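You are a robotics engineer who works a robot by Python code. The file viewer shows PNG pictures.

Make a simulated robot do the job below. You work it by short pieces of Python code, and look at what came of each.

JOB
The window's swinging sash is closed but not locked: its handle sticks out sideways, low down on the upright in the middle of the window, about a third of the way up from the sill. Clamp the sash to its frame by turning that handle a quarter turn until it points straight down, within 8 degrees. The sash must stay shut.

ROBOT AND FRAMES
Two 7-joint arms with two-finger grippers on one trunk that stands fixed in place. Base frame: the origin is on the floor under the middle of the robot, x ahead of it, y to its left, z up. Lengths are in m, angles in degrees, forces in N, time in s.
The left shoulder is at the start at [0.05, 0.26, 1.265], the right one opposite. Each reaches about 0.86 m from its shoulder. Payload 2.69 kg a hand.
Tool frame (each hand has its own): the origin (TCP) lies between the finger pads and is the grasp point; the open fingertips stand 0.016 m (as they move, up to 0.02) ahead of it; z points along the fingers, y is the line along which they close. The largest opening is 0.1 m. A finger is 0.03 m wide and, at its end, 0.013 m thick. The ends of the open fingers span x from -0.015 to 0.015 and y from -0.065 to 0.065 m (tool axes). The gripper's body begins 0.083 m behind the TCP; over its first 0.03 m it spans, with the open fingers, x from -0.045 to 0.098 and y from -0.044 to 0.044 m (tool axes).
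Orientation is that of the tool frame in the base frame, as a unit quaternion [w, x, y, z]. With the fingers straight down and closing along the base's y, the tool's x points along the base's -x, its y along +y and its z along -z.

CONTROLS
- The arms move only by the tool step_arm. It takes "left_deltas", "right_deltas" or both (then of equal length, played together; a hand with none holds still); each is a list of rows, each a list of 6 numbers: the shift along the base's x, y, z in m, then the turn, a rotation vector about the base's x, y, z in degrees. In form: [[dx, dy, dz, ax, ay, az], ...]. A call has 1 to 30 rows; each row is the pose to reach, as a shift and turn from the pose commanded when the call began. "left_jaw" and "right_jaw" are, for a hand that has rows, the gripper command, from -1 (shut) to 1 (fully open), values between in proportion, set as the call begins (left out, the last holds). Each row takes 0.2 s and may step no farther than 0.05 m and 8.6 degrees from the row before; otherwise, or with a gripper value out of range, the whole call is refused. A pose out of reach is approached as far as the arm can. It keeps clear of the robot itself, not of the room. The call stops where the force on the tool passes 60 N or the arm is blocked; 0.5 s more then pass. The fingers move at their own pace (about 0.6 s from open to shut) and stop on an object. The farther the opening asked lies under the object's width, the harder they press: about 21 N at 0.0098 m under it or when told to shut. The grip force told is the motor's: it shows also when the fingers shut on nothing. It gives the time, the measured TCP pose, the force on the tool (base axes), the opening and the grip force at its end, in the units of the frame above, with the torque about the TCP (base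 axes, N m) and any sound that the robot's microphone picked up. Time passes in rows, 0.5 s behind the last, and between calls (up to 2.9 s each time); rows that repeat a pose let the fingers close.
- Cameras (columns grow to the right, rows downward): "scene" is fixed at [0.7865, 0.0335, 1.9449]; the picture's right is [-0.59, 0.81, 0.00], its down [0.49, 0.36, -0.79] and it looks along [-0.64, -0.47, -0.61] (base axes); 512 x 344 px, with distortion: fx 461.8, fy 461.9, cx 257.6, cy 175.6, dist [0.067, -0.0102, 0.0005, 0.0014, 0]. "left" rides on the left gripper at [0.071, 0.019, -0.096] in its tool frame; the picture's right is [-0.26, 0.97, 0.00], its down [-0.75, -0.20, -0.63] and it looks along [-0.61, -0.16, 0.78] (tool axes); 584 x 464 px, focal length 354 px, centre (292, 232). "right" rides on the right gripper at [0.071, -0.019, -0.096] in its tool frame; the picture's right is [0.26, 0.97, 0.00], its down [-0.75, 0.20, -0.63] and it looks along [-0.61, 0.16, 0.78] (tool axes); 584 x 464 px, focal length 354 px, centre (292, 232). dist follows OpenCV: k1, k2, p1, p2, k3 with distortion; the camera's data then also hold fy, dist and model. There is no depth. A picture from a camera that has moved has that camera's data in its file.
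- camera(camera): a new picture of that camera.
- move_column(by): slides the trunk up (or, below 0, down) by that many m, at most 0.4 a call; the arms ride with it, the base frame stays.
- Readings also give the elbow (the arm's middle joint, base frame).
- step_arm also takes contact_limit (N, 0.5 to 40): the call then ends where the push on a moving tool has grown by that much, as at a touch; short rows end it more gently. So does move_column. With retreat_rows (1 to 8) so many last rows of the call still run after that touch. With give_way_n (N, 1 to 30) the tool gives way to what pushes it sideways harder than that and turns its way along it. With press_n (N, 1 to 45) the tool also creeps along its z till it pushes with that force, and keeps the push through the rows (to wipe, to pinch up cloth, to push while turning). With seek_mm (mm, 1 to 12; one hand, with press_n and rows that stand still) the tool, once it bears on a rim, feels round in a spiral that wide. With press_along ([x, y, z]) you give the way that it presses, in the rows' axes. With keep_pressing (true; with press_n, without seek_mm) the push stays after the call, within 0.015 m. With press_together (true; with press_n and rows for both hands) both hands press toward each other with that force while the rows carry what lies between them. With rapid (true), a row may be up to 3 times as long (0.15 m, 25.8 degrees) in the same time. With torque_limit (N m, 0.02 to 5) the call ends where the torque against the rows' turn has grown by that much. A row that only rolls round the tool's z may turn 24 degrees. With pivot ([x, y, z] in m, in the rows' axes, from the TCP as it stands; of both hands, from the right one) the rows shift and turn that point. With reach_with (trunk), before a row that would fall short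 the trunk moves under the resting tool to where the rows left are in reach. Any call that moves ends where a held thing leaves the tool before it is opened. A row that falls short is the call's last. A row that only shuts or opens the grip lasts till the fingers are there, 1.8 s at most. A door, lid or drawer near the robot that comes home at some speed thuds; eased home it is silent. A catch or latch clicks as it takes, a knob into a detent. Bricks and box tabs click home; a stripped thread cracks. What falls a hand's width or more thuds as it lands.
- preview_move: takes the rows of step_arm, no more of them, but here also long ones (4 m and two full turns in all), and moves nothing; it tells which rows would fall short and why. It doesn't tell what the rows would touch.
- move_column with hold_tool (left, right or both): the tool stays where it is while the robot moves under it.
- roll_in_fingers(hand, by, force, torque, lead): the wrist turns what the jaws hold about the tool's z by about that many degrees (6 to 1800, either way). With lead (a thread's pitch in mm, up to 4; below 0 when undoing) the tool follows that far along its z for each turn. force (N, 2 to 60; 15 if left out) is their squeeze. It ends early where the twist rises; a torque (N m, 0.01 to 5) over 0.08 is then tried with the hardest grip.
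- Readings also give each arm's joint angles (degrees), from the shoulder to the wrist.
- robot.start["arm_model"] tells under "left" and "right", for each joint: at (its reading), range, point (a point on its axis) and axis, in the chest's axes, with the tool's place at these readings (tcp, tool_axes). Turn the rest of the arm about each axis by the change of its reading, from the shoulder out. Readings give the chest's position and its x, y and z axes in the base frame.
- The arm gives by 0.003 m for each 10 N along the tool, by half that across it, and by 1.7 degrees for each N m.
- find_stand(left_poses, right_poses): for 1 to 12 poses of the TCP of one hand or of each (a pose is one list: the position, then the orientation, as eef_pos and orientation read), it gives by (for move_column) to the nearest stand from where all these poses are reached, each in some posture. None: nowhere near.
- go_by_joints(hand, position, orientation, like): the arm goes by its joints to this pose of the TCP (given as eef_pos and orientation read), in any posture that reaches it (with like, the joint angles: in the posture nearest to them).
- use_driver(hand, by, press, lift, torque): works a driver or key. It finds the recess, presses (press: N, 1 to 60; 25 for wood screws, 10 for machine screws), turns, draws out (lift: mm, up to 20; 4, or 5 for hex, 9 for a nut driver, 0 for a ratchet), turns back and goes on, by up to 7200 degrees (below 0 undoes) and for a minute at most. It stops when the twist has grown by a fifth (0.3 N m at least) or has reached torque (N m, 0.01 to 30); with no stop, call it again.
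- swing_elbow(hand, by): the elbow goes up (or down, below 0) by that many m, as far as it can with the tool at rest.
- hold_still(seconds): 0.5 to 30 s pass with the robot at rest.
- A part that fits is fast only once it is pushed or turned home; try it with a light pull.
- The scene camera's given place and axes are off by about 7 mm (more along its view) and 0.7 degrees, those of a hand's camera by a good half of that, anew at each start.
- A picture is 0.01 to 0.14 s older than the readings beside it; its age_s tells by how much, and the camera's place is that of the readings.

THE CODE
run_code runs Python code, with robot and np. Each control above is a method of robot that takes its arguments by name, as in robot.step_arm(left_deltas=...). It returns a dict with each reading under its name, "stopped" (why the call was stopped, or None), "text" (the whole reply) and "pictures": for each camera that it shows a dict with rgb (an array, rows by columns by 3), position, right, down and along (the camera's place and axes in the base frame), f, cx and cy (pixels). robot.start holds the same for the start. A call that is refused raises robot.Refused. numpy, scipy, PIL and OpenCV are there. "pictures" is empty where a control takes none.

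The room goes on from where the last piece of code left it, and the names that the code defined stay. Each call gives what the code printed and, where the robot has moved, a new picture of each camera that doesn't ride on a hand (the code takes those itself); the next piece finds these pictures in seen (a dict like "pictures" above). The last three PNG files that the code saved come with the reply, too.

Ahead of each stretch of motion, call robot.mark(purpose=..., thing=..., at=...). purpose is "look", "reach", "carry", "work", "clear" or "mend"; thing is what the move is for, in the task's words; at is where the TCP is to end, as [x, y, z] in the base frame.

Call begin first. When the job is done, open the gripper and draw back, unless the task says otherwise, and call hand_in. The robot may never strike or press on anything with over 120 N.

Request:
begin()

```text
The code runs in /workdir/runs/start0.
time: 0.0
left_eef_pos: [0.303, -0.0617, 1.4866]
left_orientation: [0.0, 0.0, 1.0, 0.0]
left_wrist_force: [-0.1, 0.9, -0.5]
left_torque: [0.02, -0.01, 0.0]
left_opening: 0.1003
left_gripper_force: 0.0
left_joint angles: [147.4, -5.0, -86.3, 56.9, -36.8, 115.2, -103.3]
left_elbow: [0.2275, 0.2126, 1.5401]
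right_eef_pos: [0.2347, -0.2939, 1.4875]
right_orientation: [0.001, -0.001, 1.0, 0.001]
right_wrist_force: [-0.3, -0.1, 0.8]
right_torque: [0.01, -0.01, -0.01]
right_opening: 0.1003
right_gripper_force: 0.0
right_joint angles: [15.8, 146.0, 30.4, 95.6, -21.1, 115.2, -148.5]
right_elbow: [-0.0124, -0.4362, 1.5375]
trunk travel left (down, up): [-0.323, 0.0]
chest position: [-0.0001, -0.0008, 1.2643]
chest axes: [[1.0, 0.0, 0.0], [0.0, 1.0, 0.0], [0.0, 0.0, 1.0]]
at 0 s; pictures: scene
```

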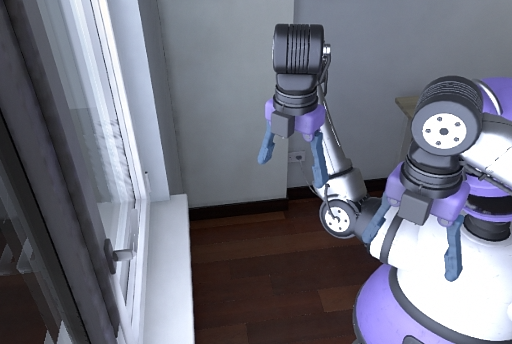

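```python
from PIL import Image
import json
s=robot.start
print({k:v for k,v in s.items() if k not in('pictures','text')})
p=s['pictures']['scene']
print({k:v for k,v in p.items() if k!='rgb'})
Image.fromarray(p['rgb']).resize((1536,1032),Image.LANCZOS).save('scene.png')
for c in ('left','right'):
    r=robot.camera(camera=c)
    q=r['pictures'][c]
    print({k:v for k,v in q.items() if k!='rgb'})
    Image.fromarray(q['rgb']).save(c+'.png')
```

```text
{'stopped': None, 'time': 0.0, 'left_eef_pos': [0.303, -0.0617, 1.4866], 'left_orientation': [0.0, 0.0, 1.0, 0.0], 'left_wrist_force': [-0.1, 0.9, -0.5], 'left_torque': [0.02, -0.01, 0.0], 'left_opening': 0.1003, 'left_gripper_force': 0.0, 'left_joint angles': [147.4, -5.0, -86.3, 56.9, -36.8, 115.2, -103.3], 'left_elbow': [0.2275, 0.2126, 1.5401], 'right_eef_pos': [0.2347, -0.2939, 1.4875], 'right_orientation': [0.001, -0.001, 1.0, 0.001], 'right_wrist_force': [-0.3, -0.1, 0.8], 'right_torque': [0.01, -0.01, -0.01], 'right_opening': 0.1003, 'right_gripper_force': 0.0, 'right_joint angles': [15.8, 146.0, 30.4, 95.6, -21.1, 115.2, -148.5], 'right_elbow': [-0.0124, -0.4362, 1.5375], 'trunk travel left (down, up)': [-0.323, 0.0], 'chest position': [-0.0001, -0.0008, 1.2643], 'chest axes': [[1.0, 0.0, 0.0], [0.0, 1.0, 0.0], [0.0, 0.0, 1.0]], 'arm_model': {'left': {'at': [147.38, -4.98, -86.32, 56.94, -36.85, 115.16, -103.32], 'range': [[-66.0, 170.0], [-23.0, 147.0], [-147.0, 147.0], [2.0, 144.0], [-164.0, 164.0], [-115.0, 115.0], [-172.0, 172.0]], 'point': [[0.05, 0.1914, 0.0], [0.05, 0.26, 0.0], [0.1032, 0.2514, 0.0831], [0.2252, 0.2115, 0.2761], [0.2567, 0.1307, 0.3342], [0.302, -0.0609, 0.4268], [0.302, -0.061, 0.3718]], 'axis': [[0.0, -1.0, 0.0], [-0.8423, 0.0, 0.5391], [-0.5371, 0.0868, -0.8391], [0.8375, -0.064, -0.5427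], [-0.2085, 0.8806, -0.4255], [0.9731, 0.2304, 0.0], [-0.0001, 0.0004, 1.0]], 'slides': [False, False, False, False, False, False, False], 'tcp': [0.3021, -0.061, 0.2218], 'tool_axes': [[-1.0, 0.0, -0.0001], [0.0, 1.0, -0.0004], [0.0001, -0.0004, -1.0]]}, 'right': {'at': [15.81, 146.04, 30.43, 95.64, -21.09, 115.16, -148.49], 'range': [[-66.0, 170.0], [-23.0, 147.0], [-147.0, 147.0], [2.0, 144.0], [-164.0, 164.0], [-115.0, 115.0], [-172.0, 172.0]], 'point': [[0.05, -0.1914, 0.0], [0.05, -0.26, 0.0], [0.0276, -0.3153, 0.079], [-0.0095, -0.436, 0.2735], [0.0664, -0.3978, 0.334], [0.2343, -0.2949, 0.4268], [0.2343, -0.2949, 0.3718]], 'axis': [[0.0, -1.0, 0.0], [-0.9622, 0.0, -0.2724], [-0.2259, -0.5586, 0.798], [-0.6185, 0.7152, 0.3255], [0.7712, 0.4729, 0.4262], [-0.5227, 0.8525, 0.0], [0.001, 0.0006, -1.0]], 'slides': [False, False, False, False, False, False, False], 'tcp': [0.2345, -0.2948, 0.2218], 'tool_axes': [[-1.0, -0.0001, -0.001], [-0.0001, 1.0, 0.0006], [0.001, 0.0006, -1.0]]}}}
{'position': array([0.7865, 0.0335, 1.9449]), 'right': array([-0.5928,  0.8053,  0.    ]), 'down': array([ 0.489 ,  0.36  , -0.7945]), 'along': array([-0.6399, -0.471 , -0.6072]), 'f': 461.8, 'cx': 257.6, 'cy': 175.6, 'fy': 461.9, 'dist': array([ 0.067 , -0.0102,  0.0005,  0.0014,  0.    ]), 'model': 'radial', 'age_s': 0.041}
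{'position': array([ 0.2311, -0.0423,  1.5831]), 'right': array([2.590e-01, 9.659e-01, 5.000e-04]), 'down': array([ 0.7494, -0.2013,  0.6307]), 'along': array([ 0.6093, -0.163 , -0.776 ]), 'f': 354.4, 'cx': 292.0, 'cy': 232.0, 'age_s': 0.042}
{'position': array([ 0.1635, -0.3124,  1.582 ]), 'right': array([-0.2578,  0.9662, -0.0021]), 'down': array([0.7501, 0.2015, 0.6298]), 'along': array([ 0.6089,  0.1609, -0.7768]), 'f': 354.4, 'cx': 292.0, 'cy': 232.0, 'age_s': 0.054}
at 0 s; pictures: scene.png, left.png, right.png
```

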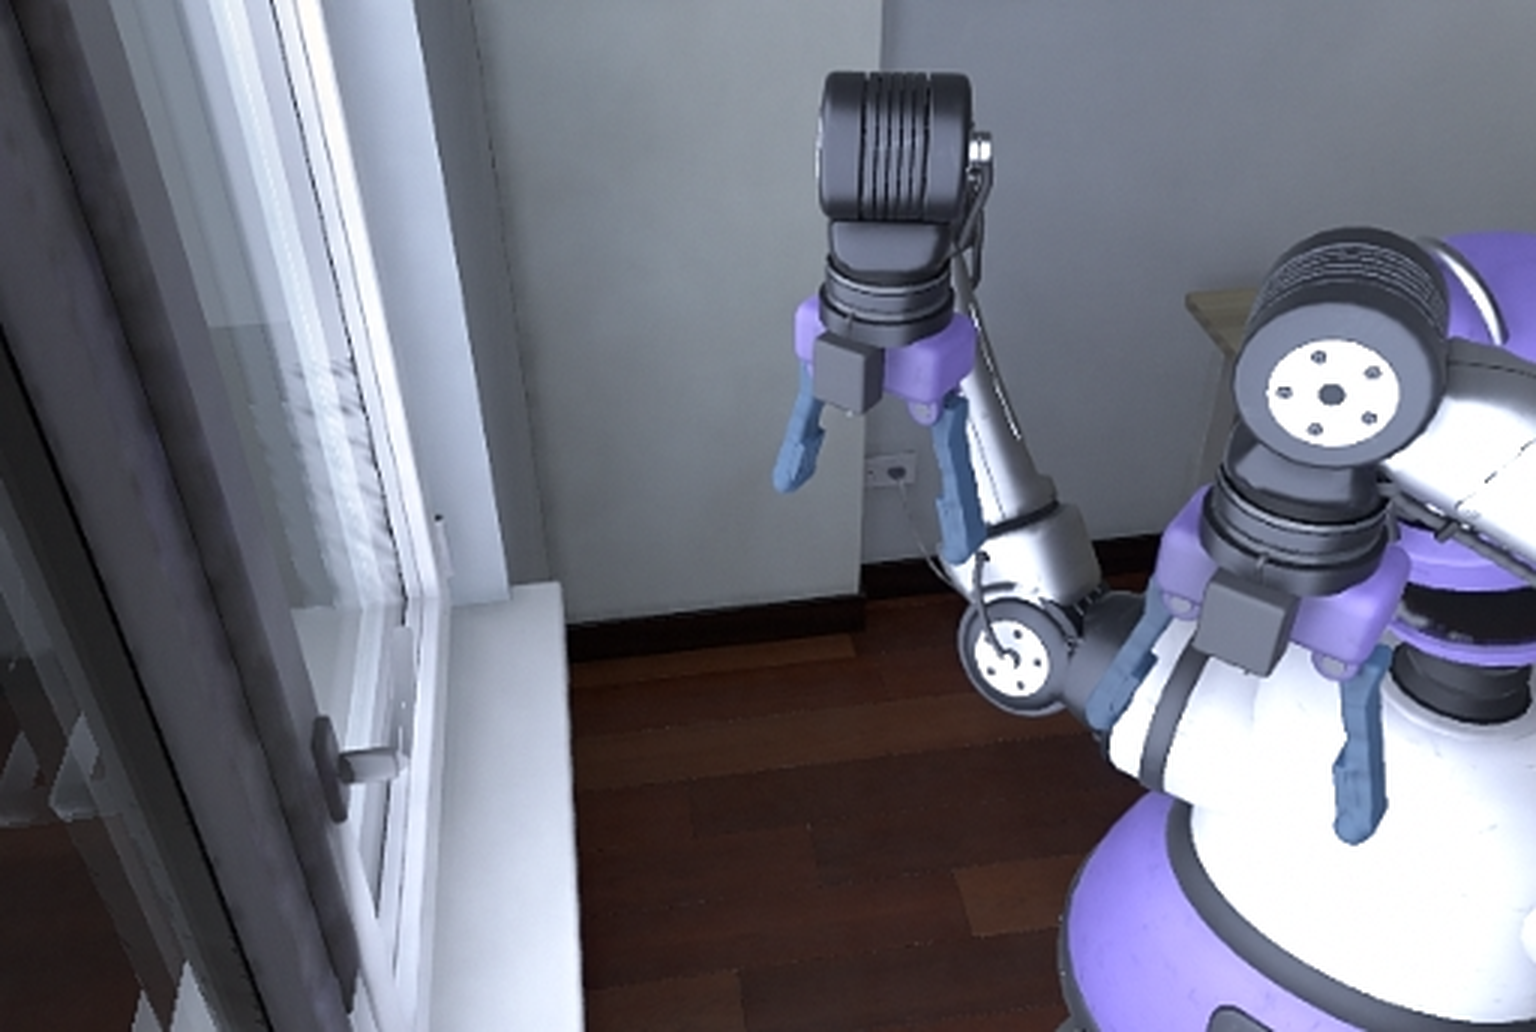

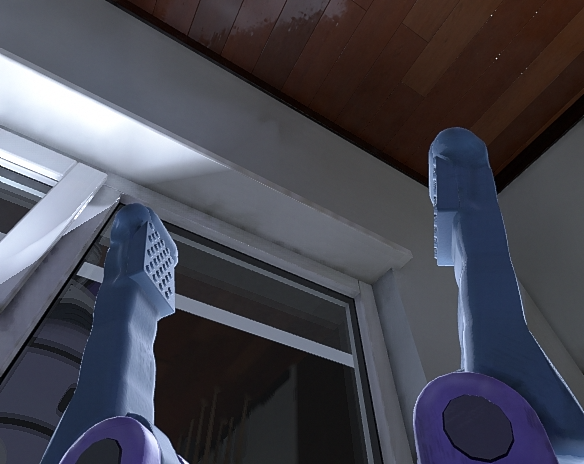

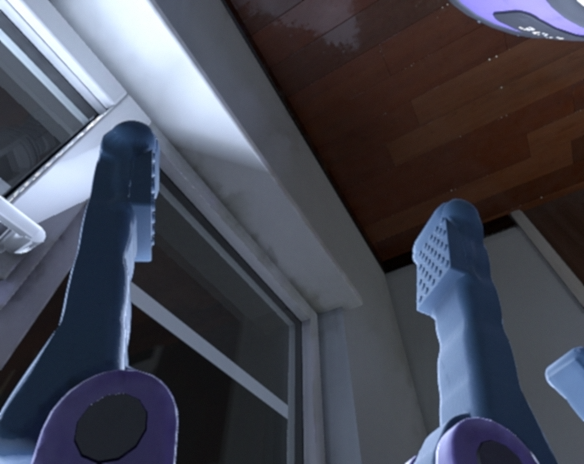

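```python
import cv2
S0=robot.start['pictures']['scene']
L0=robot.camera(camera='left')['pictures']['left']
R0=robot.camera(camera='right')['pictures']['right']
def crop(p,x0,y0,x1,y1,k,name,gamma=1.0,grid=10):
    a=p['rgb'][y0:y1,x0:x1].astype(float)/255
    a=(a**gamma*255).astype(np.uint8)
    a=cv2.resize(a,None,fx=k,fy=k,interpolation=cv2.INTER_CUBIC)
    a=np.ascontiguousarray(a)
    if grid:
        for x in range((x0//grid+1)*grid,x1,grid):
            X=int((x-x0+.5)*k); cv2.line(a,(X,0),(X,8),(255,255,0),1); cv2.putText(a,str(x),(X-12,20),0,0.4,(255,255,0),1)
        for y in range((y0//grid+1)*grid,y1,grid):
            Y=int((y-y0+.5)*k); cv2.line(a,(0,Y),(8,Y),(255,255,0),1); cv2.putText(a,str(y),(10,Y+4),0,0.4,(255,255,0),1)
    Image.fromarray(a).save(name)
crop(S0,80,180,200,310,8,'a.png',0.8)
crop(R0,0,150,130,300,7,'b.png',0.8)
crop(L0,0,100,200,330,5,'c.png',0.8,20)
```

```text
at 0 s; pictures: a.png, b.png, c.png
```

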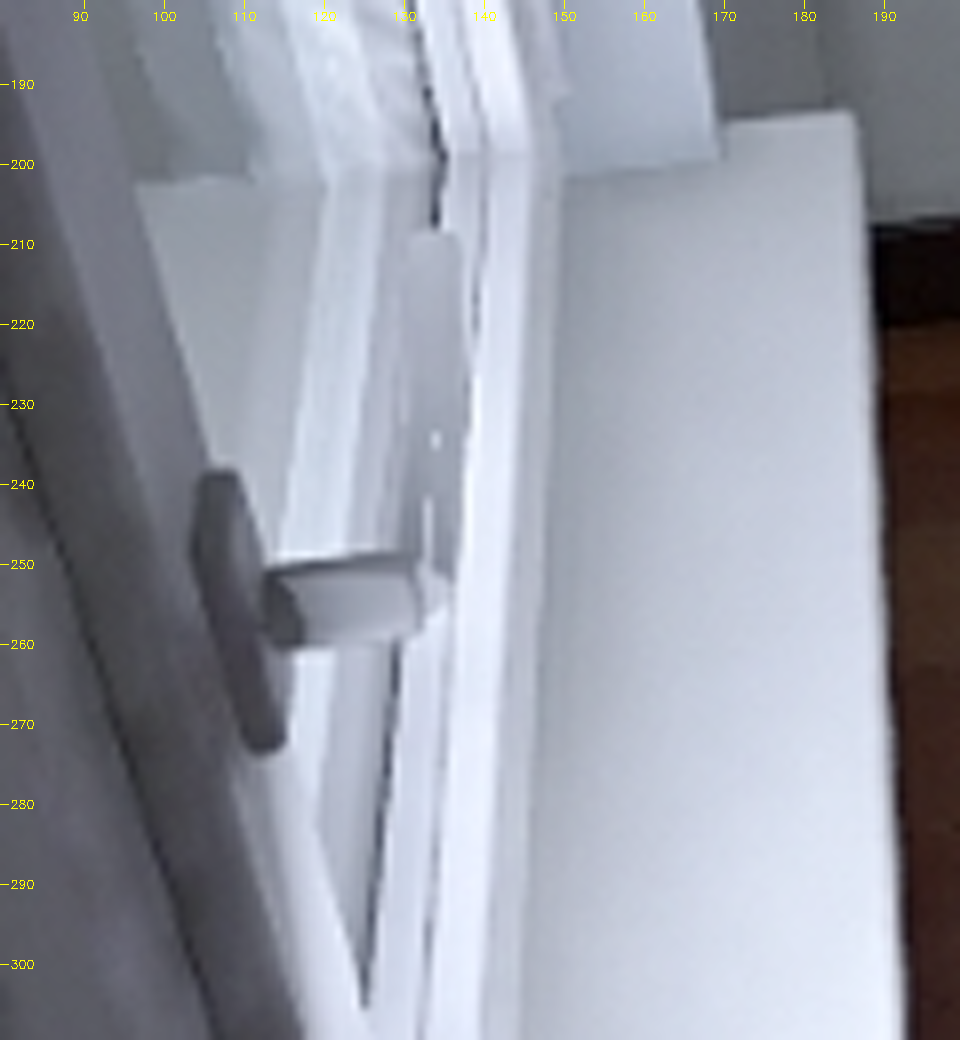

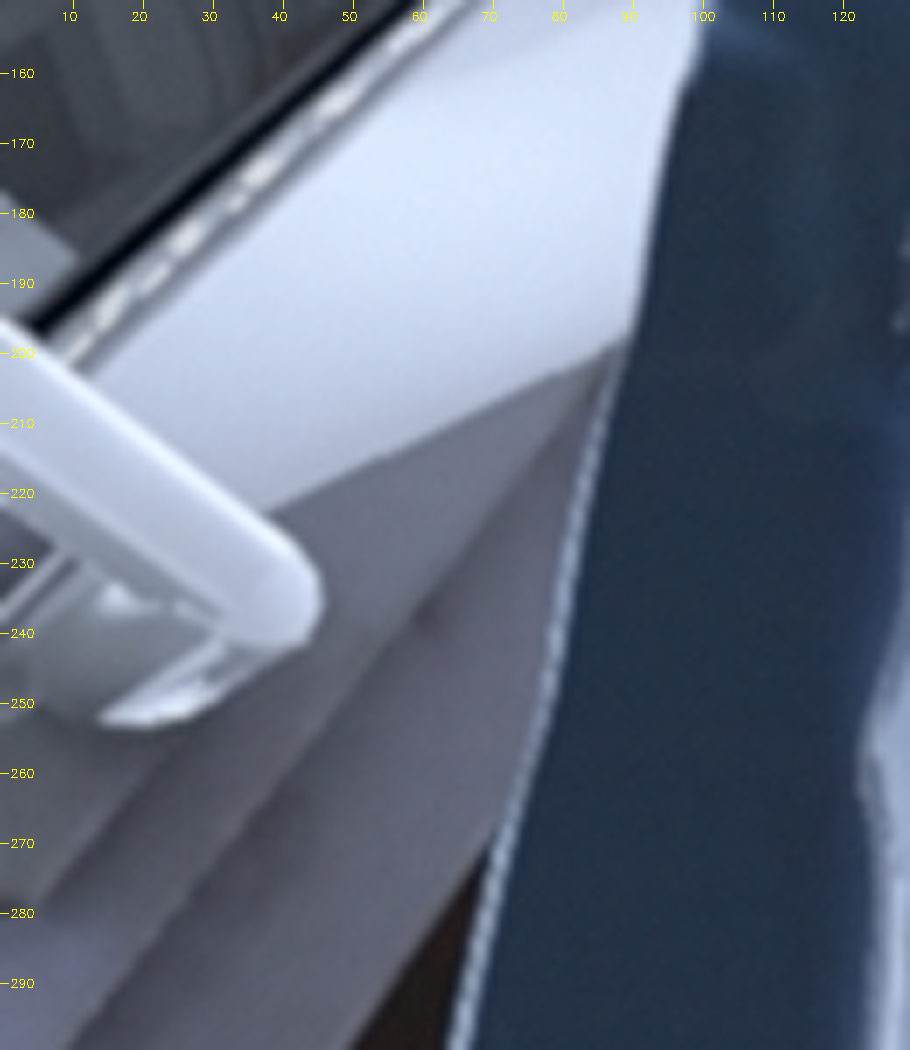

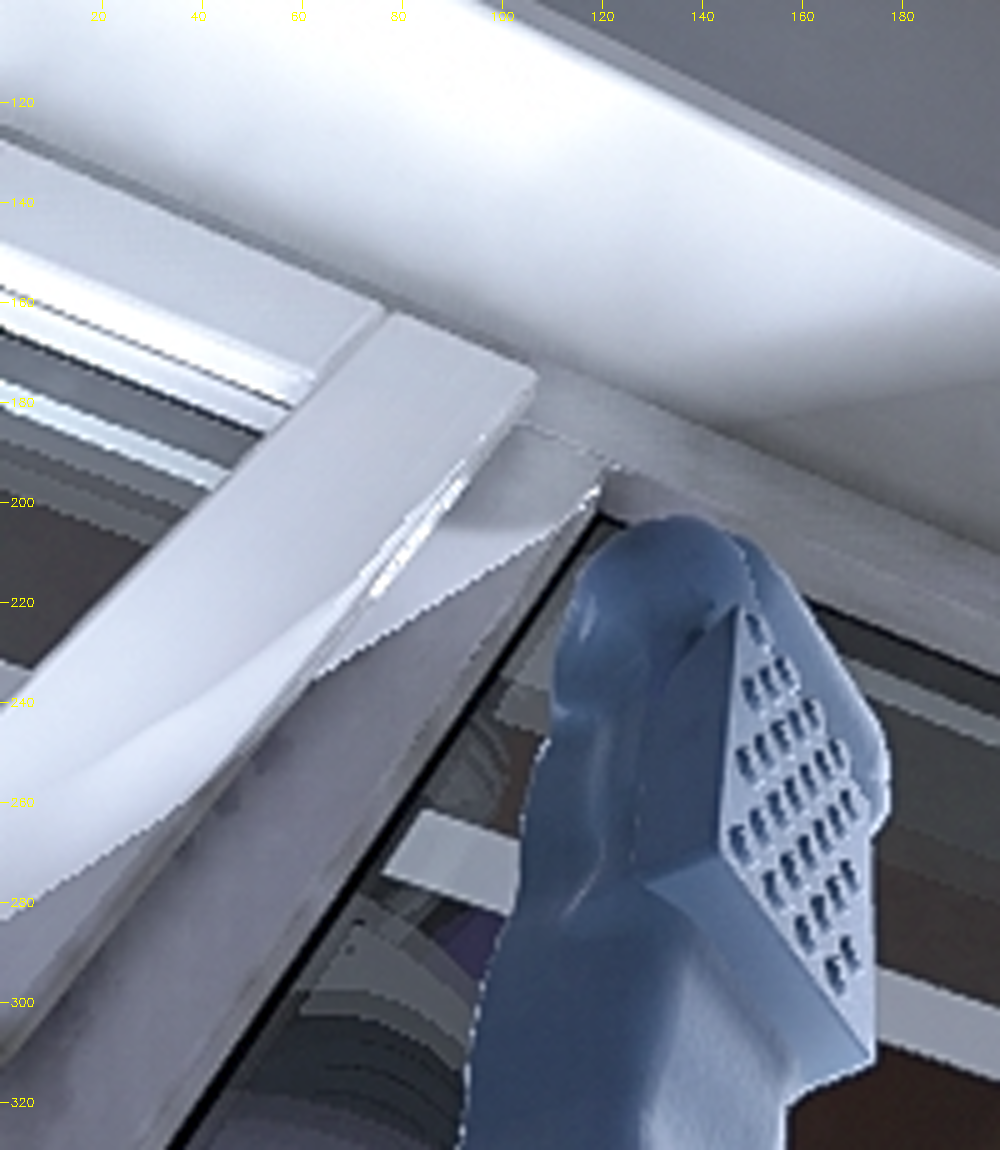

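```python
np.set_printoptions(precision=4,suppress=True)
def ray(p,u,v):
    if 'dist' in p and p.get('dist') is not None:
        K=np.array([[p['f'],0,p['cx']],[0,p.get('fy',p['f']),p['cy']],[0,0,1]])
        x,y=cv2.undistortPoints(np.array([[[u,v]]],float),K,np.array(p['dist'],float))[0,0]
    else:
        x=(u-p['cx'])/p['f']; y=(v-p['cy'])/p['f']
    d=np.array(p['along'])+x*np.array(p['right'])+y*np.array(p['down'])
    return np.array(p['position']),d/np.linalg.norm(d)
def proj(p,X):
    d=np.array(X)-p['position']; c=np.array([d@p['right'],d@p['down'],d@p['along']])
    if 'dist' in p and p.get('dist') is not None:
        K=np.array([[p['f'],0,p['cx']],[0,p.get('fy',p['f']),p['cy']],[0,0,1]])
        return cv2.projectPoints(c[None],np.zeros(3),np.zeros(3),K,np.array(p['dist'],float))[0][0,0]
    return np.array([p['cx']+p['f']*c[0]/c[2],p['cy']+p['f']*c[1]/c[2]])
def tri(*rs):
    A=np.zeros((3,3));b=np.zeros(3)
    for o,d in rs:
        M=np.eye(3)-np.outer(d,d);A+=M;b+=M@o
    X=np.linalg.solve(A,b)
    return X,[np.linalg.norm(np.cross(X-o,d)) for o,d in rs]
def hdir(p,a,b):
    n=np.cross(ray(p,*a)[1],ray(p,*b)[1]); d=np.cross(n,[0,0,1]); d/=np.linalg.norm(d); return d,np.degrees(np.arctan2(d[1],d[0]))%180
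print('hub',tri(ray(S0,135.5,253),ray(R0,39,234)))
print('hub base',tri(ray(S0,113,255),ray(R0,12,243)))
print('sill scene',hdir(S0,(186,194),(193,310)))
print('sash bottom scene',hdir(S0,(146,200),(140.5,305)))
print('sill left',hdir(L0,(0,50),(411,251)))
print('floor left',hdir(L0,(128,0),(428,180)))
print('floor right',hdir(R0,(232,0),(383,261)))
print('sill corner',tri(ray(L0,412,256),ray(R0,362,305)))
print('floor corner',tri(ray(L0,497,190),ray(R0,384,272)))
print('sash corner',tri(ray(L0,107,174),ray(R0,128,95)))
print('glass corner',tri(ray(L0,52,187),ray(R0,98,114),ray(S0,125,305)))
```

```text
hub (array([ 0.4425, -0.4978,  1.3125]), [np.float64(0.0009684660372339047), np.float64(0.0009684660372338712)])
hub base (array([ 0.4678, -0.5305,  1.308 ]), [np.float64(0.0014907588433367219), np.float64(0.0014907588433365085)])
sill scene (array([-0.6991, -0.715 ,  0.    ]), np.float64(45.64188736065057))
sash bottom scene (array([-0.7011, -0.7131,  0.    ]), np.float64(45.488423986759216))
sill left (array([-0.7079, -0.7064,  0.    ]), np.float64(44.93886809644684))
floor left (array([-0.7149, -0.6992,  0.    ]), np.float64(44.364427277081944))
floor right (array([-0.7056, -0.7086,  0.    ]), np.float64(45.123559376031466))
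sill corner (array([0.9068, 0.0951, 0.9134]), [np.float64(0.005183381385802641), np.float64(0.005183381385802767)])
floor corner (array([ 1.7132,  0.8251, -0.228 ]), [np.float64(0.056356849554325954), np.float64(0.05635684955432636)])
sash corner (array([ 0.5187, -0.5935,  0.808 ]), [np.float64(0.020658441910686078), np.float64(0.020658441910685738)])
glass corner (array([ 0.4381, -0.5595,  1.0597]), [np.float64(0.02535634013280322), np.float64(0.016095191756826888), np.float64(0.03980800452517679)])
at 0 s; pictures: none, as the robot has not moved
```

```python
from scipy.spatial.transform import Rotation as Rot, Slerp
ang=np.radians(45.0)
t=np.array([np.cos(ang),np.sin(ang),0]); n=np.array([np.sin(ang),-np.cos(ang),0]); up=np.array([0,0,1.])
hub=np.array([0.4425,-0.4978,1.3125])
def onplane(r,nn,c):
    o,d=r; return o+d*(c-o@nn)/(d@nn)
def W(X): return np.array([X@t,X@n,X[2]])
print('hub',W(hub))
print('tip',W(onplane(ray(S0,134,208.5),up,1.318)))
print('plate top',W(onplane(ray(S0,106,238.5),t,hub@t)),'plate bottom',W(onplane(ray(S0,112,273.5),t,hub@t)))
def quat(R):
    q=Rot.from_matrix(R).as_quat(); return [q[3],q[0],q[1],q[2]]
def mat(q): return Rot.from_quat([q[1],q[2],q[3],q[0]]).as_matrix()
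RA=np.c_[t,up,n]; RB=np.c_[-t,-up,n]
def poses(R,r=0.065):
    P=[list(hub-t*r-n*0.10)+quat(R)]
    for a in (0,30,60,90):
        Q=Rot.from_rotvec(n*np.radians(a)).as_matrix()
        P.append(list(hub+n*0.005+Q@(-t*r))+quat(Q@R))
    P.append(list(hub-n*0.09+Q@(-t*r))+quat(Q@R))
    return [[float(x) for x in p] for p in P]
for nm,R in (('A',RA),('B',RB)):
    r=robot.find_stand(right_poses=poses(R)); print(nm,r['text'])
    R0m=mat(s['right_orientation'])
    rows=[list(np.array(p[:3])-s['right_eef_pos'])+list(Rot.from_matrix(mat(p[3:])@R0m.T).as_rotvec(degrees=True)) for p in poses(R)]
    print(robot.preview_move(right_deltas=rows)['text'])
```

```text
hub [-0.0391  0.6649  1.3125]
tip [-0.16    0.6747  1.318 ]
plate top [-0.0391  0.7093  1.3579] plate bottom [-0.0391  0.7155  1.2667]
A by: -0.2
right hand would fall short: row 1, 2, 3, 4, 5, 6 (row 1: joint 4 at its end (1 is at the shoulder); short by 0.102 m and 57.0 degrees; the last pose is in reach with the trunk moved by -0.2 m; with reach_with the robot looks for a place from which the rows are in reach)
B by: -0.2
right hand would fall short: row 1, 2, 3, 4, 5, 6 (row 1: joint 4 at its end (1 is at the shoulder); short by 0.082 m and 31.0 degrees; the last pose is in reach with the trunk moved by -0.2 m; with reach_with the robot looks for a place from which the rows are in reach)
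at 0 s; pictures: scene
```

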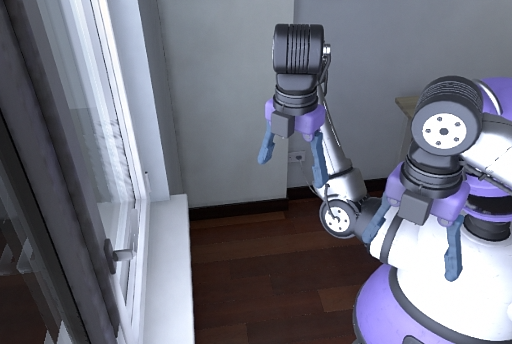

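```python
from scipy.optimize import least_squares
M=s['arm_model']['right']
at=np.array(M['at']);rng=np.array(M['range']);PT=np.array(M['point']);AX=np.array(M['axis']);AX/=np.linalg.norm(AX,axis=1)[:,None]
TA=np.array(M['tool_axes']).T
def fk(q,chest):
    R=np.eye(3);p=np.zeros(3);pts=[]
    for i in range(7):
        pts.append(R@PT[i]+p+chest)
        Q=Rot.from_rotvec(AX[i]*np.radians(q[i]-at[i])).as_matrix()
        p=p+R@(PT[i]-Q@PT[i]);R=R@Q
    return R@np.array(M['tcp'])+p+chest,R@TA,np.array(pts)
def ik(P,R,q0,chest,w=1e-4,wc=0):
    mid=rng.mean(1);half=(rng[:,1]-rng[:,0])/2
    def f(q):
        p,r,_=fk(q,chest)
        return np.r_[(p-P)*5,Rot.from_matrix(r@R.T).as_rotvec(),w*(q-q0),wc*((q-mid)/half)**5]
    o=least_squares(f,np.clip(q0,rng[:,0]+.01,rng[:,1]-.01),bounds=(rng[:,0],rng[:,1]))
    return o.x,np.linalg.norm(o.fun[:6])
np.set_printoptions(precision=3,suppress=True,linewidth=170)
for by in (-0.2,-0.3):
  chest=np.array([0,0,1.2643+by])
  for nm,R in (('A',RA),('B',RB)):
    print(by,nm)
    q=at.copy();p0,r0,_=fk(q,chest)
    for p in poses(R):
        p1=np.array(p[:3]);r1=mat(p[3:]);rv=Rot.from_matrix(r1@r0.T).as_rotvec()
        N=max(3,int(np.degrees(np.linalg.norm(rv))/8));em=0
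        for k in range(1,N+1):
            q,e=ik(p0+(p1-p0)*k/N,Rot.from_rotvec(rv*k/N).as_matrix()@r0,q,chest,wc=2e-3);em=max(em,e)
        print('  ',q.round(0),round(em,3),'elbow',fk(q,chest)[2][3],W(fk(q,chest)[2][3]))
        p0,r0=p1,r1
```

```text
-0.2 A
   [  40.  129.    9.  134. -119.   83.  -10.] 0.0 elbow [-0.07  -0.514  1.239] [-0.413  0.314  1.239]
   [  30.  123.    3.  122. -132.   74.  -13.] 0.0 elbow [-0.024 -0.536  1.23 ] [-0.396  0.362  1.23 ]
   [  29.  113.    5.  126. -139.   81.   15.] 0.0 elbow [ 0.003 -0.563  1.188] [-0.396  0.4    1.188]
   [  19.  110.   13.  128. -144.   86.   48.] 0.0 elbow [ 0.031 -0.569  1.18 ] [-0.38   0.425  1.18 ]
   [   5.  114.   22.  127. -145.   88.   84.] 0.0 elbow [ 0.057 -0.56   1.204] [-0.355  0.436  1.204]
   [  11.  120.   27.  140. -132.   99.   91.] 0.0 elbow [ 0.035 -0.54   1.239] [-0.358  0.406  1.239]
-0.2 B
   [  39.  147.   -1.  137. -121.   70. -172.] 0.141 elbow [-0.109 -0.44   1.292] [-0.388  0.234  1.292]
   [  28.  147.  -11.  123. -129.   55. -172.] 0.077 elbow [-0.061 -0.443  1.316] [-0.356  0.27   1.316]
   [  29.  132.   -6.  126. -134.   67. -150.] 0.0 elbow [-0.04  -0.505  1.267] [-0.385  0.329  1.267]
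   [  23.  123.    2.  128. -139.   77. -121.] 0.0 elbow [-0.    -0.538  1.237] [-0.38   0.38   1.237]
   [  10.  120.   15.  127. -142.   83.  -90.] 0.0 elbow [ 0.041 -0.543  1.234] [-0.355  0.413  1.234]
   [  15.  126.   21.  140. -129.   94.  -85.] 0.0 elbow [ 0.015 -0.523  1.261] [-0.359  0.381  1.261]
-0.3 A
   [  32.  135.   20.  116. -110.   81.  -22.] 0.0 elbow [-0.061 -0.488  1.176] [-0.388  0.302  1.176]
   [  21.  129.   18.  105. -120.   72.  -25.] 0.0 elbow [-0.01  -0.512  1.169] [-0.369  0.355  1.169]
   [  19.  122.   22.  110. -127.   77.    7.] 0.0 elbow [ 0.007 -0.535  1.142] [-0.373  0.384  1.142]
   [  13.  120.   27.  114. -131.   81.   40.] 0.0 elbow [ 0.03  -0.542  1.135] [-0.362  0.405  1.135]
   [   4.  121.   33.  113. -133.   84.   74.] 0.0 elbow [ 0.055 -0.536  1.147] [-0.34   0.418  1.147]
   [  11.  126.   38.  124. -123.   95.   78.] 0.0 elbow [ 0.027 -0.52   1.167] [-0.349  0.387  1.167]
-0.3 B
   [  35.  147.    6.  125. -122.   70. -172.] 0.305 elbow [-0.092 -0.438  1.204] [-0.375  0.245  1.204]
   [  25.  147.   -4.  112. -130.   54. -172.] 0.262 elbow [-0.051 -0.441  1.222] [-0.348  0.276  1.222]
   [  25.  141.    3.  110. -118.   61. -162.] 0.106 elbow [-0.042 -0.469  1.204] [-0.361  0.302  1.204]
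   [  20.  132.   12.  114. -125.   71. -132.] 0.0 elbow [-0.008 -0.504  1.18 ] [-0.361  0.351  1.18 ]
   [  10.  129.   22.  113. -128.   77. -100.] 0.0 elbow [ 0.03  -0.512  1.177] [-0.341  0.383  1.177]
   [  17.  132.   29.  124. -119.   89.  -98.] 0.0 elbow [ 0.    -0.5    1.186] [-0.353  0.354  1.186]
at 0 s; pictures: none, as the robot has not moved
```

```python
pre=hub-t*0.065-n*0.09
robot.mark(purpose='reach',thing='window handle',at=[float(x) for x in pre])
r=robot.move_column(by=-0.25); print(r['text'])
def path(r,P,R,N,ease=True):
    p0=np.array(r['right_eef_pos']);r0=mat(r['right_orientation'])
    rv=Rot.from_matrix(R@r0.T).as_rotvec(degrees=True)
    w=np.ones(N)
    if ease and N>=6: w[[0,-1]]=0.4; w[[1,-2]]=0.8
    u=np.cumsum(w)/w.sum()
    return [[float(x) for x in np.r_[(P-p0)*k,rv*k]] for k in u]
rows=path(r,pre,RA,20)
print(rows[-1])
print(robot.preview_move(right_deltas=rows)['text'])
```

```text
time: 3.6
left_eef_pos: [0.3017, -0.0615, 1.2355]
left_orientation: [0.0, 0.0, 1.0, 0.0]
left_wrist_force: [0.3, -0.6, -0.3]
left_torque: [0.0, 0.0, 0.0]
left_opening: 0.1003
left_gripper_force: 0.0
left_joint angles: [147.4, -5.0, -86.3, 56.9, -36.8, 115.2, -103.4]
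left_elbow: [0.2254, 0.2083, 1.2909]
right_eef_pos: [0.2343, -0.2944, 1.2362]
right_orientation: [0.001, -0.001, 1.0, 0.001]
right_wrist_force: [0.8, -0.7, 0.3]
right_torque: [-0.02, -0.02, -0.01]
right_opening: 0.1003
right_gripper_force: 0.0
right_joint angles: [15.8, 146.1, 30.4, 95.6, -21.1, 115.1, -148.5]
right_elbow: [-0.0093, -0.4334, 1.2918]
trunk travel left (down, up): [-0.073, 0.25]
chest position: [-0.0011, 0.0001, 1.014]
chest axes: [[1.0, 0.0, 0.0], [0.0, 1.0, 0.0], [0.0, 0.0, 1.0]]
[0.09859844891608516, -0.18572233047033632, 0.07630000000000003, 41.92333902724618, -100.64153630038048, -100.92671497996173]
every row is in reach
at 4 s; pictures: scene
```

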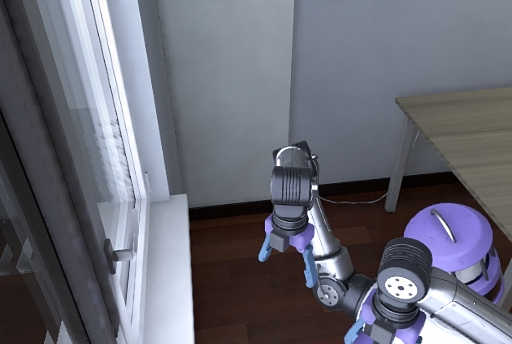

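```python
r=robot.step_arm(right_deltas=rows,right_jaw=0.3); print(r['text'])
R1=robot.camera(camera='right')['pictures']['right']
print({k:v for k,v in R1.items() if k!='rgb'})
crop(R1,0,0,584,464,2,'a.png',0.9,40)
```

```text
time: 8.1
left_eef_pos: [0.3018, -0.0616, 1.235]
left_orientation: [0.0, 0.0, 1.0, 0.0]
left_wrist_force: [0.1, 0.7, -1.1]
left_torque: [-0.03, 0.01, 0.01]
left_opening: 0.1003
left_gripper_force: 0.1
left_joint angles: [147.4, -4.9, -86.4, 57.1, -36.8, 115.0, -103.3]
left_elbow: [0.2245, 0.2104, 1.2933]
right_eef_pos: [0.3331, -0.4805, 1.3131]
right_orientation: [0.651, 0.653, 0.272, 0.274]
right_wrist_force: [-0.3, 0.2, 0.5]
right_torque: [0.02, 0.0, 0.0]
right_opening: 0.0649
right_gripper_force: 0.1
right_joint angles: [35.7, 131.1, 14.1, 124.6, -115.2, 80.9, -16.7]
right_elbow: [-0.0628, -0.5088, 1.2063]
right joints allow a turn about the tool's z of: [200.0, -160.0]
trunk travel left (down, up): [-0.073, 0.25]
chest position: [-0.001, 0.0001, 1.0143]
chest axes: [[1.0, 0.0, -0.0001], [0.0, 1.0, 0.0], [0.0001, 0.0, 1.0]]
{'position': array([ 0.315, -0.363,  1.296]), 'right': array([0.18 , 0.18 , 0.967]), 'down': array([-0.976, -0.092,  0.199]), 'along': array([ 0.125, -0.979,  0.159]), 'f': 354.4, 'cx': 292.0, 'cy': 232.0, 'age_s': 0.028}
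at 8 s; pictures: scene, a.png
```

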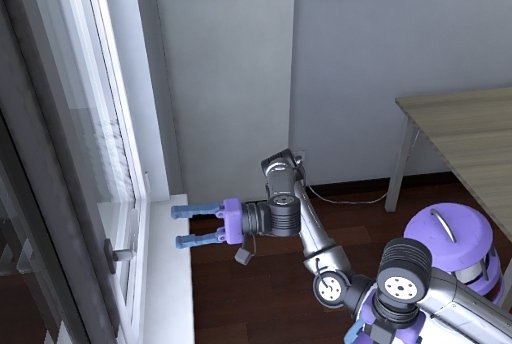

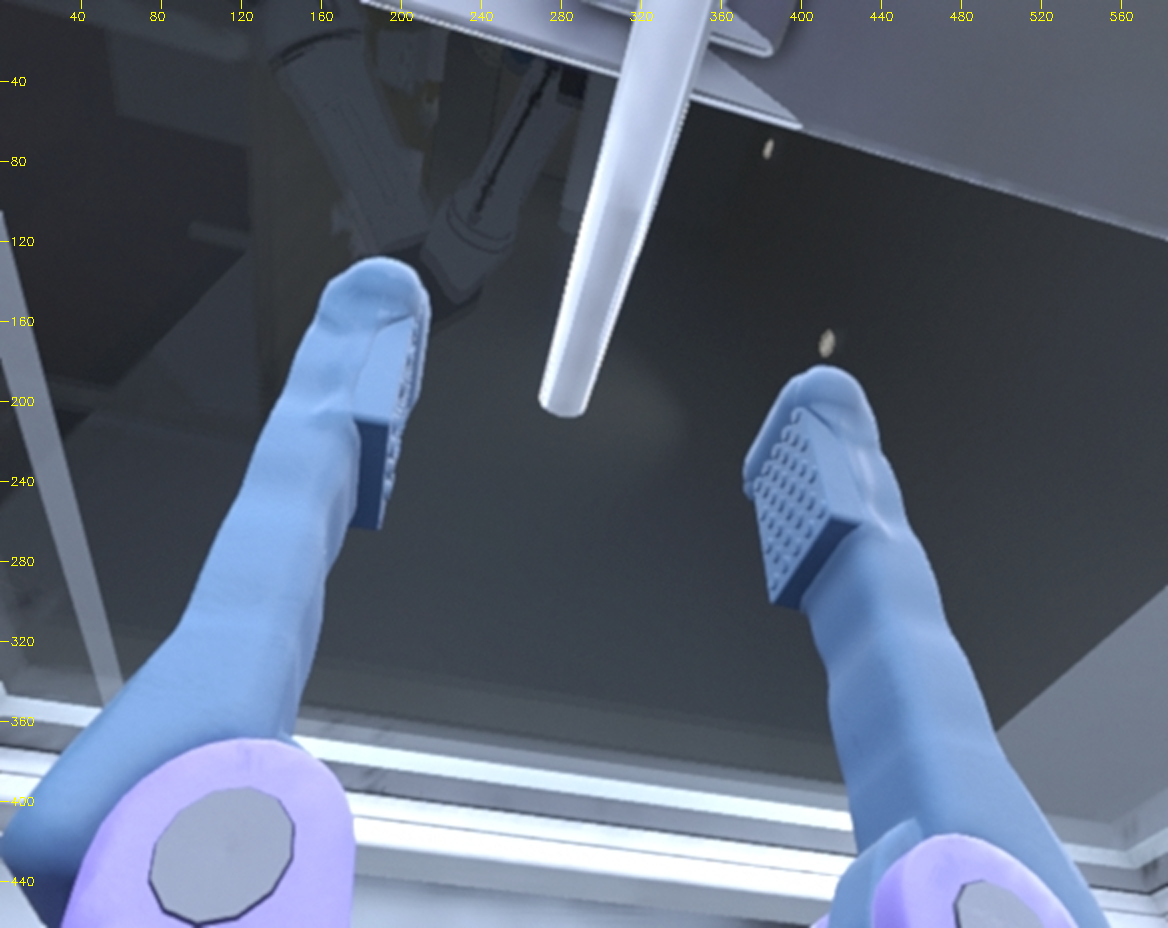

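```python
S1=seen['scene']
np.set_printoptions(precision=4,suppress=True,linewidth=170)
X,e=tri(ray(S1,134,208.5),ray(R1,281,204));print('tip',W(X),e)
for uv in ((335,0),(315.5,0),(355,0),(269,198),(293.5,203),(281,207)):
    print(uv,W(onplane(ray(R1,*uv),n,0.669)))
print('stile edge',[W(onplane(ray(R1,*uv),n,0.715)) for uv in ((180,1),(400,64),(583,120))])
print('plate',[W(onplane(ray(R1,*uv),n,0.71)) for uv in ((384,27),(290,1),(398,0))])
P=np.array(r['right_eef_pos']);Rm=mat(r['right_orientation'])
for y in (-1,1):
    for x in (-.015,0,.015):
        Xf=P+Rm@[x,y*(0.0325+0.0065),0.018]; print(x,y,proj(S1,Xf),proj(R1,Xf))
crop(S1,90,185,240,285,9,'a.png',1.0)
crop(R1,240,0,420,220,5,'b.png',1.2,20)
a=S1['rgb'][195:280,100:150].astype(float); a=(a+S0['rgb'][195:280,100:150])/2
a=np.clip((a-120)/135,0,1)*255
tmp={'rgb':np.zeros_like(S1['rgb'])}; tmp['rgb'][195:280,100:150]=a
crop(tmp,100,195,150,280,13,'c.png',1.0,5)
```

```text
tip [-0.1604  0.6731  1.3208] [np.float64(0.002761167260627172), np.float64(0.002761167260626959)]
(335, 0) [-0.0467  0.669   1.3195]
(315.5, 0) [-0.0489  0.669   1.311 ]
(355, 0) [-0.0444  0.669   1.3282]
(269, 198) [-0.1577  0.669   1.3136]
(293.5, 203) [-0.1575  0.669   1.3297]
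(281, 207) [-0.1625  0.669   1.3227]
stile edge [array([-0.0723,  0.715 ,  1.2415]), array([-0.071 ,  0.715 ,  1.3749]), array([-0.0718,  0.715 ,  1.5107])]
plate [array([-0.0545,  0.71  ,  1.3558]), array([-0.0561,  0.71  ,  1.3009]), array([-0.0406,  0.71  ,  1.3579])]
-0.015 -1 [177.0183 233.7244] [180.3033 202.1259]
0 -1 [177.1588 238.8924] [183.0571 168.7478]
0.015 -1 [177.3018 244.1955] [186.2362 130.2147]
-0.015 1 [172.7697 204.8333] [368.5556 241.7873]
0 1 [172.8674 209.879 ] [383.3348 214.0145]
0.015 1 [172.9665 215.0622] [400.1756 182.3674]
at 8 s; pictures: a.png, b.png, c.png
```

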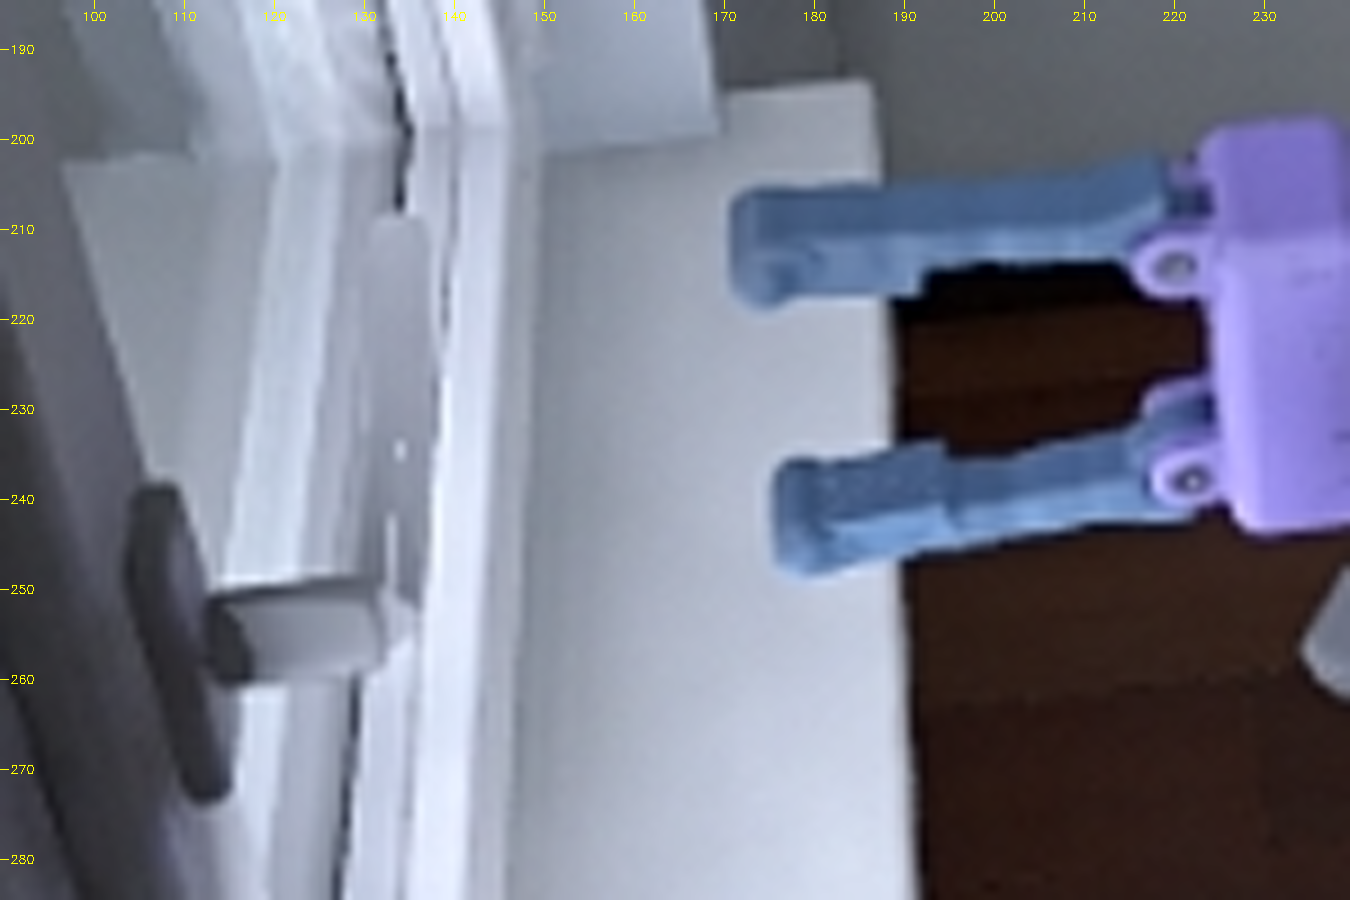

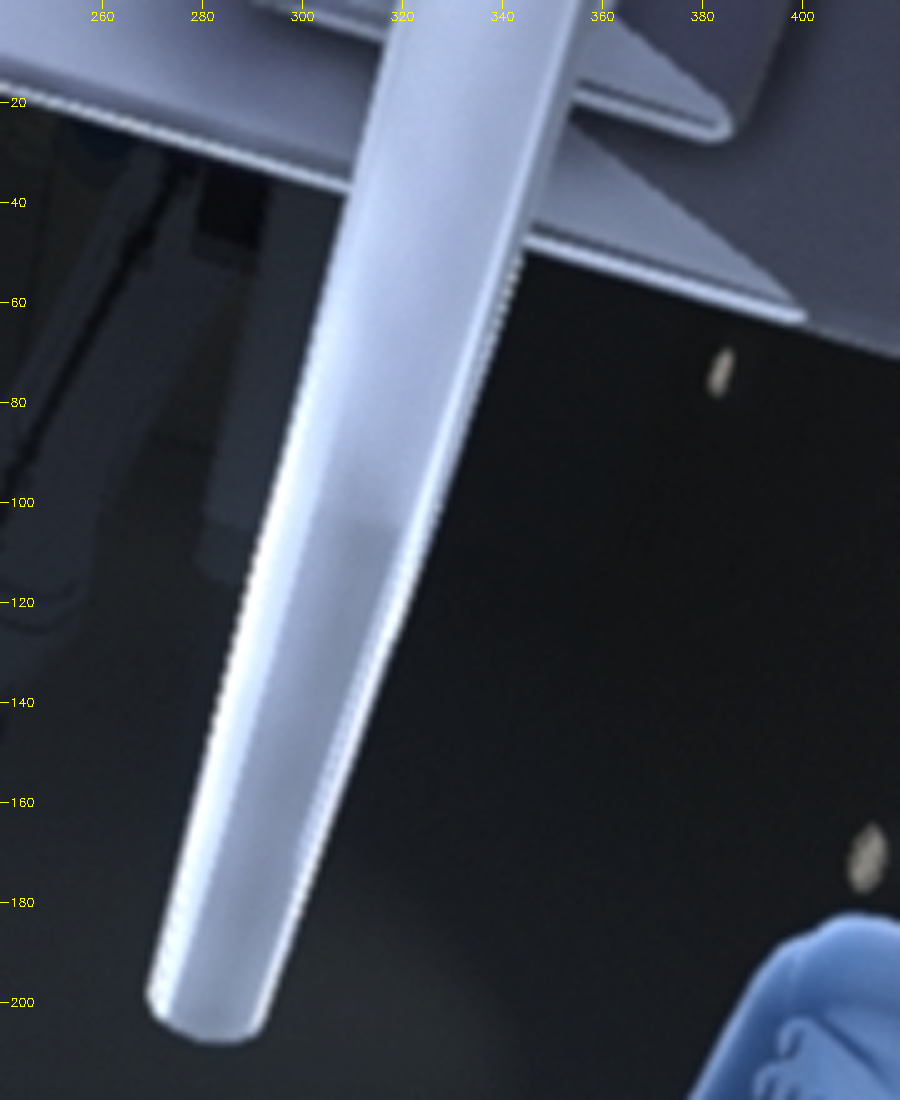

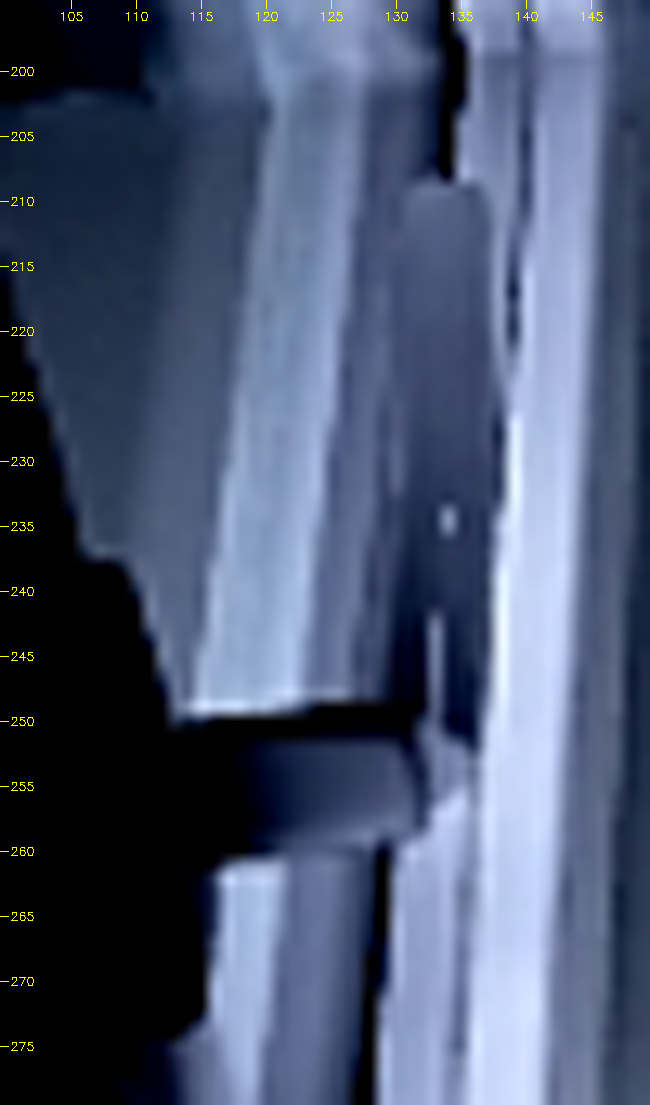

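```python
crop(R1,150,110,450,320,4,'a.png',1.0,20)
def T(X): return Rm.T@(X-P)
for a,b in (((194,209),(412,259)),((190,263),(385,300))):
    A=onplane(ray(R1,*a),Rm[:,1],P@Rm[:,1]-0.0325);B=onplane(ray(R1,*b),Rm[:,1],P@Rm[:,1]+0.0325)
    print(T(A),T(B))
    o,d1=ray(R1,*a);_,d2=ray(R1,*b)
    k=np.linalg.lstsq(np.c_[-d1,d2],Rm[:,1]*0.0649,rcond=None)[0]
    print('  pair',T(o+k[0]*d1),T(o+k[1]*d2))
def sray(p,u,v): return ray(p,u+1.5,v-2.6)
for z in (1.313,1.317,1.32):
    print(z,'hub out',W(onplane(sray(S1,133,253.5),up,z)),'hub base',W(onplane(sray(S1,113,255.3),up,z)),'tip',W(onplane(sray(S1,133.8,208.5),up,z+.006)))
print(W(tri(sray(S0,135.5,253),ray(R0,39,234))[0]))
```

```text
[-0.0109 -0.0325  0.0103] [ 0.0137  0.0325 -0.0235]
  pair [ 0.0103 -0.0285 -0.0172] [ 0.0093  0.0363 -0.018 ]
[-0.0455 -0.0325  0.0166] [-0.0043  0.0325 -0.0236]
  pair [-0.0107 -0.028  -0.0169] [-0.011   0.0369 -0.0172]
1.313 hub out [-0.0453  0.6677  1.313 ] hub base [-0.0465  0.7035  1.313 ] tip [-0.1666  0.6724  1.319 ]
1.317 hub out [-0.0414  0.6668  1.317 ] hub base [-0.0426  0.7024  1.317 ] tip [-0.1618  0.6715  1.323 ]
1.32 hub out [-0.0384  0.6662  1.32  ] hub base [-0.0396  0.7016  1.32  ] tip [-0.1582  0.6708  1.326 ]
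[-0.0404  0.6612  1.3166]
at 8 s; pictures: a.png
```

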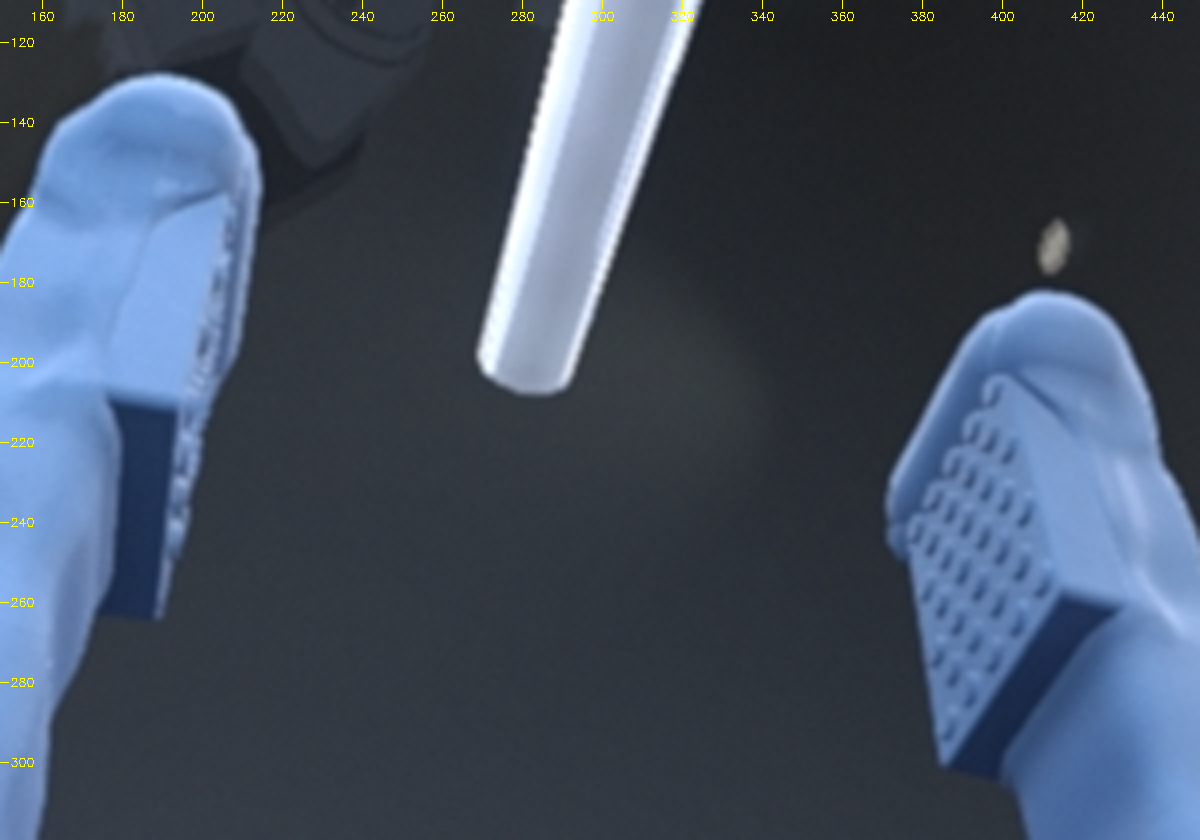

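```python
def B(tt,nn,z): return t*tt+n*nn+up*z
G=B(-0.121,0.672,1.3155)
robot.mark(purpose='reach',thing='window handle',at=[float(x) for x in G])
r=robot.step_arm(right_deltas=path(r,G,RA,7),right_jaw=-0.1); print(r['text'])
R2=robot.camera(camera='right')['pictures']['right']
S2=robot.camera(camera='scene')['pictures']['scene']
crop(R2,0,0,584,464,2,'a.png',1.0,40)
crop(S2,90,185,200,285,9,'b.png',1.0)
```

```text
time: 10.0
left_eef_pos: [0.3016, -0.0614, 1.2352]
left_orientation: [0.0, 0.0, 1.0, 0.0]
left_wrist_force: [-0.7, 0.7, 0.1]
left_torque: [0.0, -0.03, -0.02]
left_opening: 0.1003
left_gripper_force: 0.0
left_joint angles: [147.4, -4.9, -86.3, 57.1, -36.8, 115.0, -103.3]
left_elbow: [0.2245, 0.2104, 1.2933]
right_eef_pos: [0.3906, -0.5602, 1.3152]
right_orientation: [0.652, 0.655, 0.27, 0.27]
right_wrist_force: [-0.4, 0.5, 0.3]
right_torque: [0.01, 0.0, -0.03]
right_opening: 0.0448
right_gripper_force: 0.0
right_joint angles: [29.7, 125.5, 7.7, 113.1, -125.1, 71.1, -21.0]
right_elbow: [-0.0283, -0.524, 1.192]
right joints allow a turn about the tool's z of: [210.0, -160.0]
trunk travel left (down, up): [-0.073, 0.25]
chest position: [-0.0012, 0.0002, 1.0143]
chest axes: [[1.0, 0.0, 0.0001], [0.0, 1.0, -0.0001], [-0.0001, 0.0001, 1.0]]
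at 10 s; pictures: scene, a.png, b.png
```

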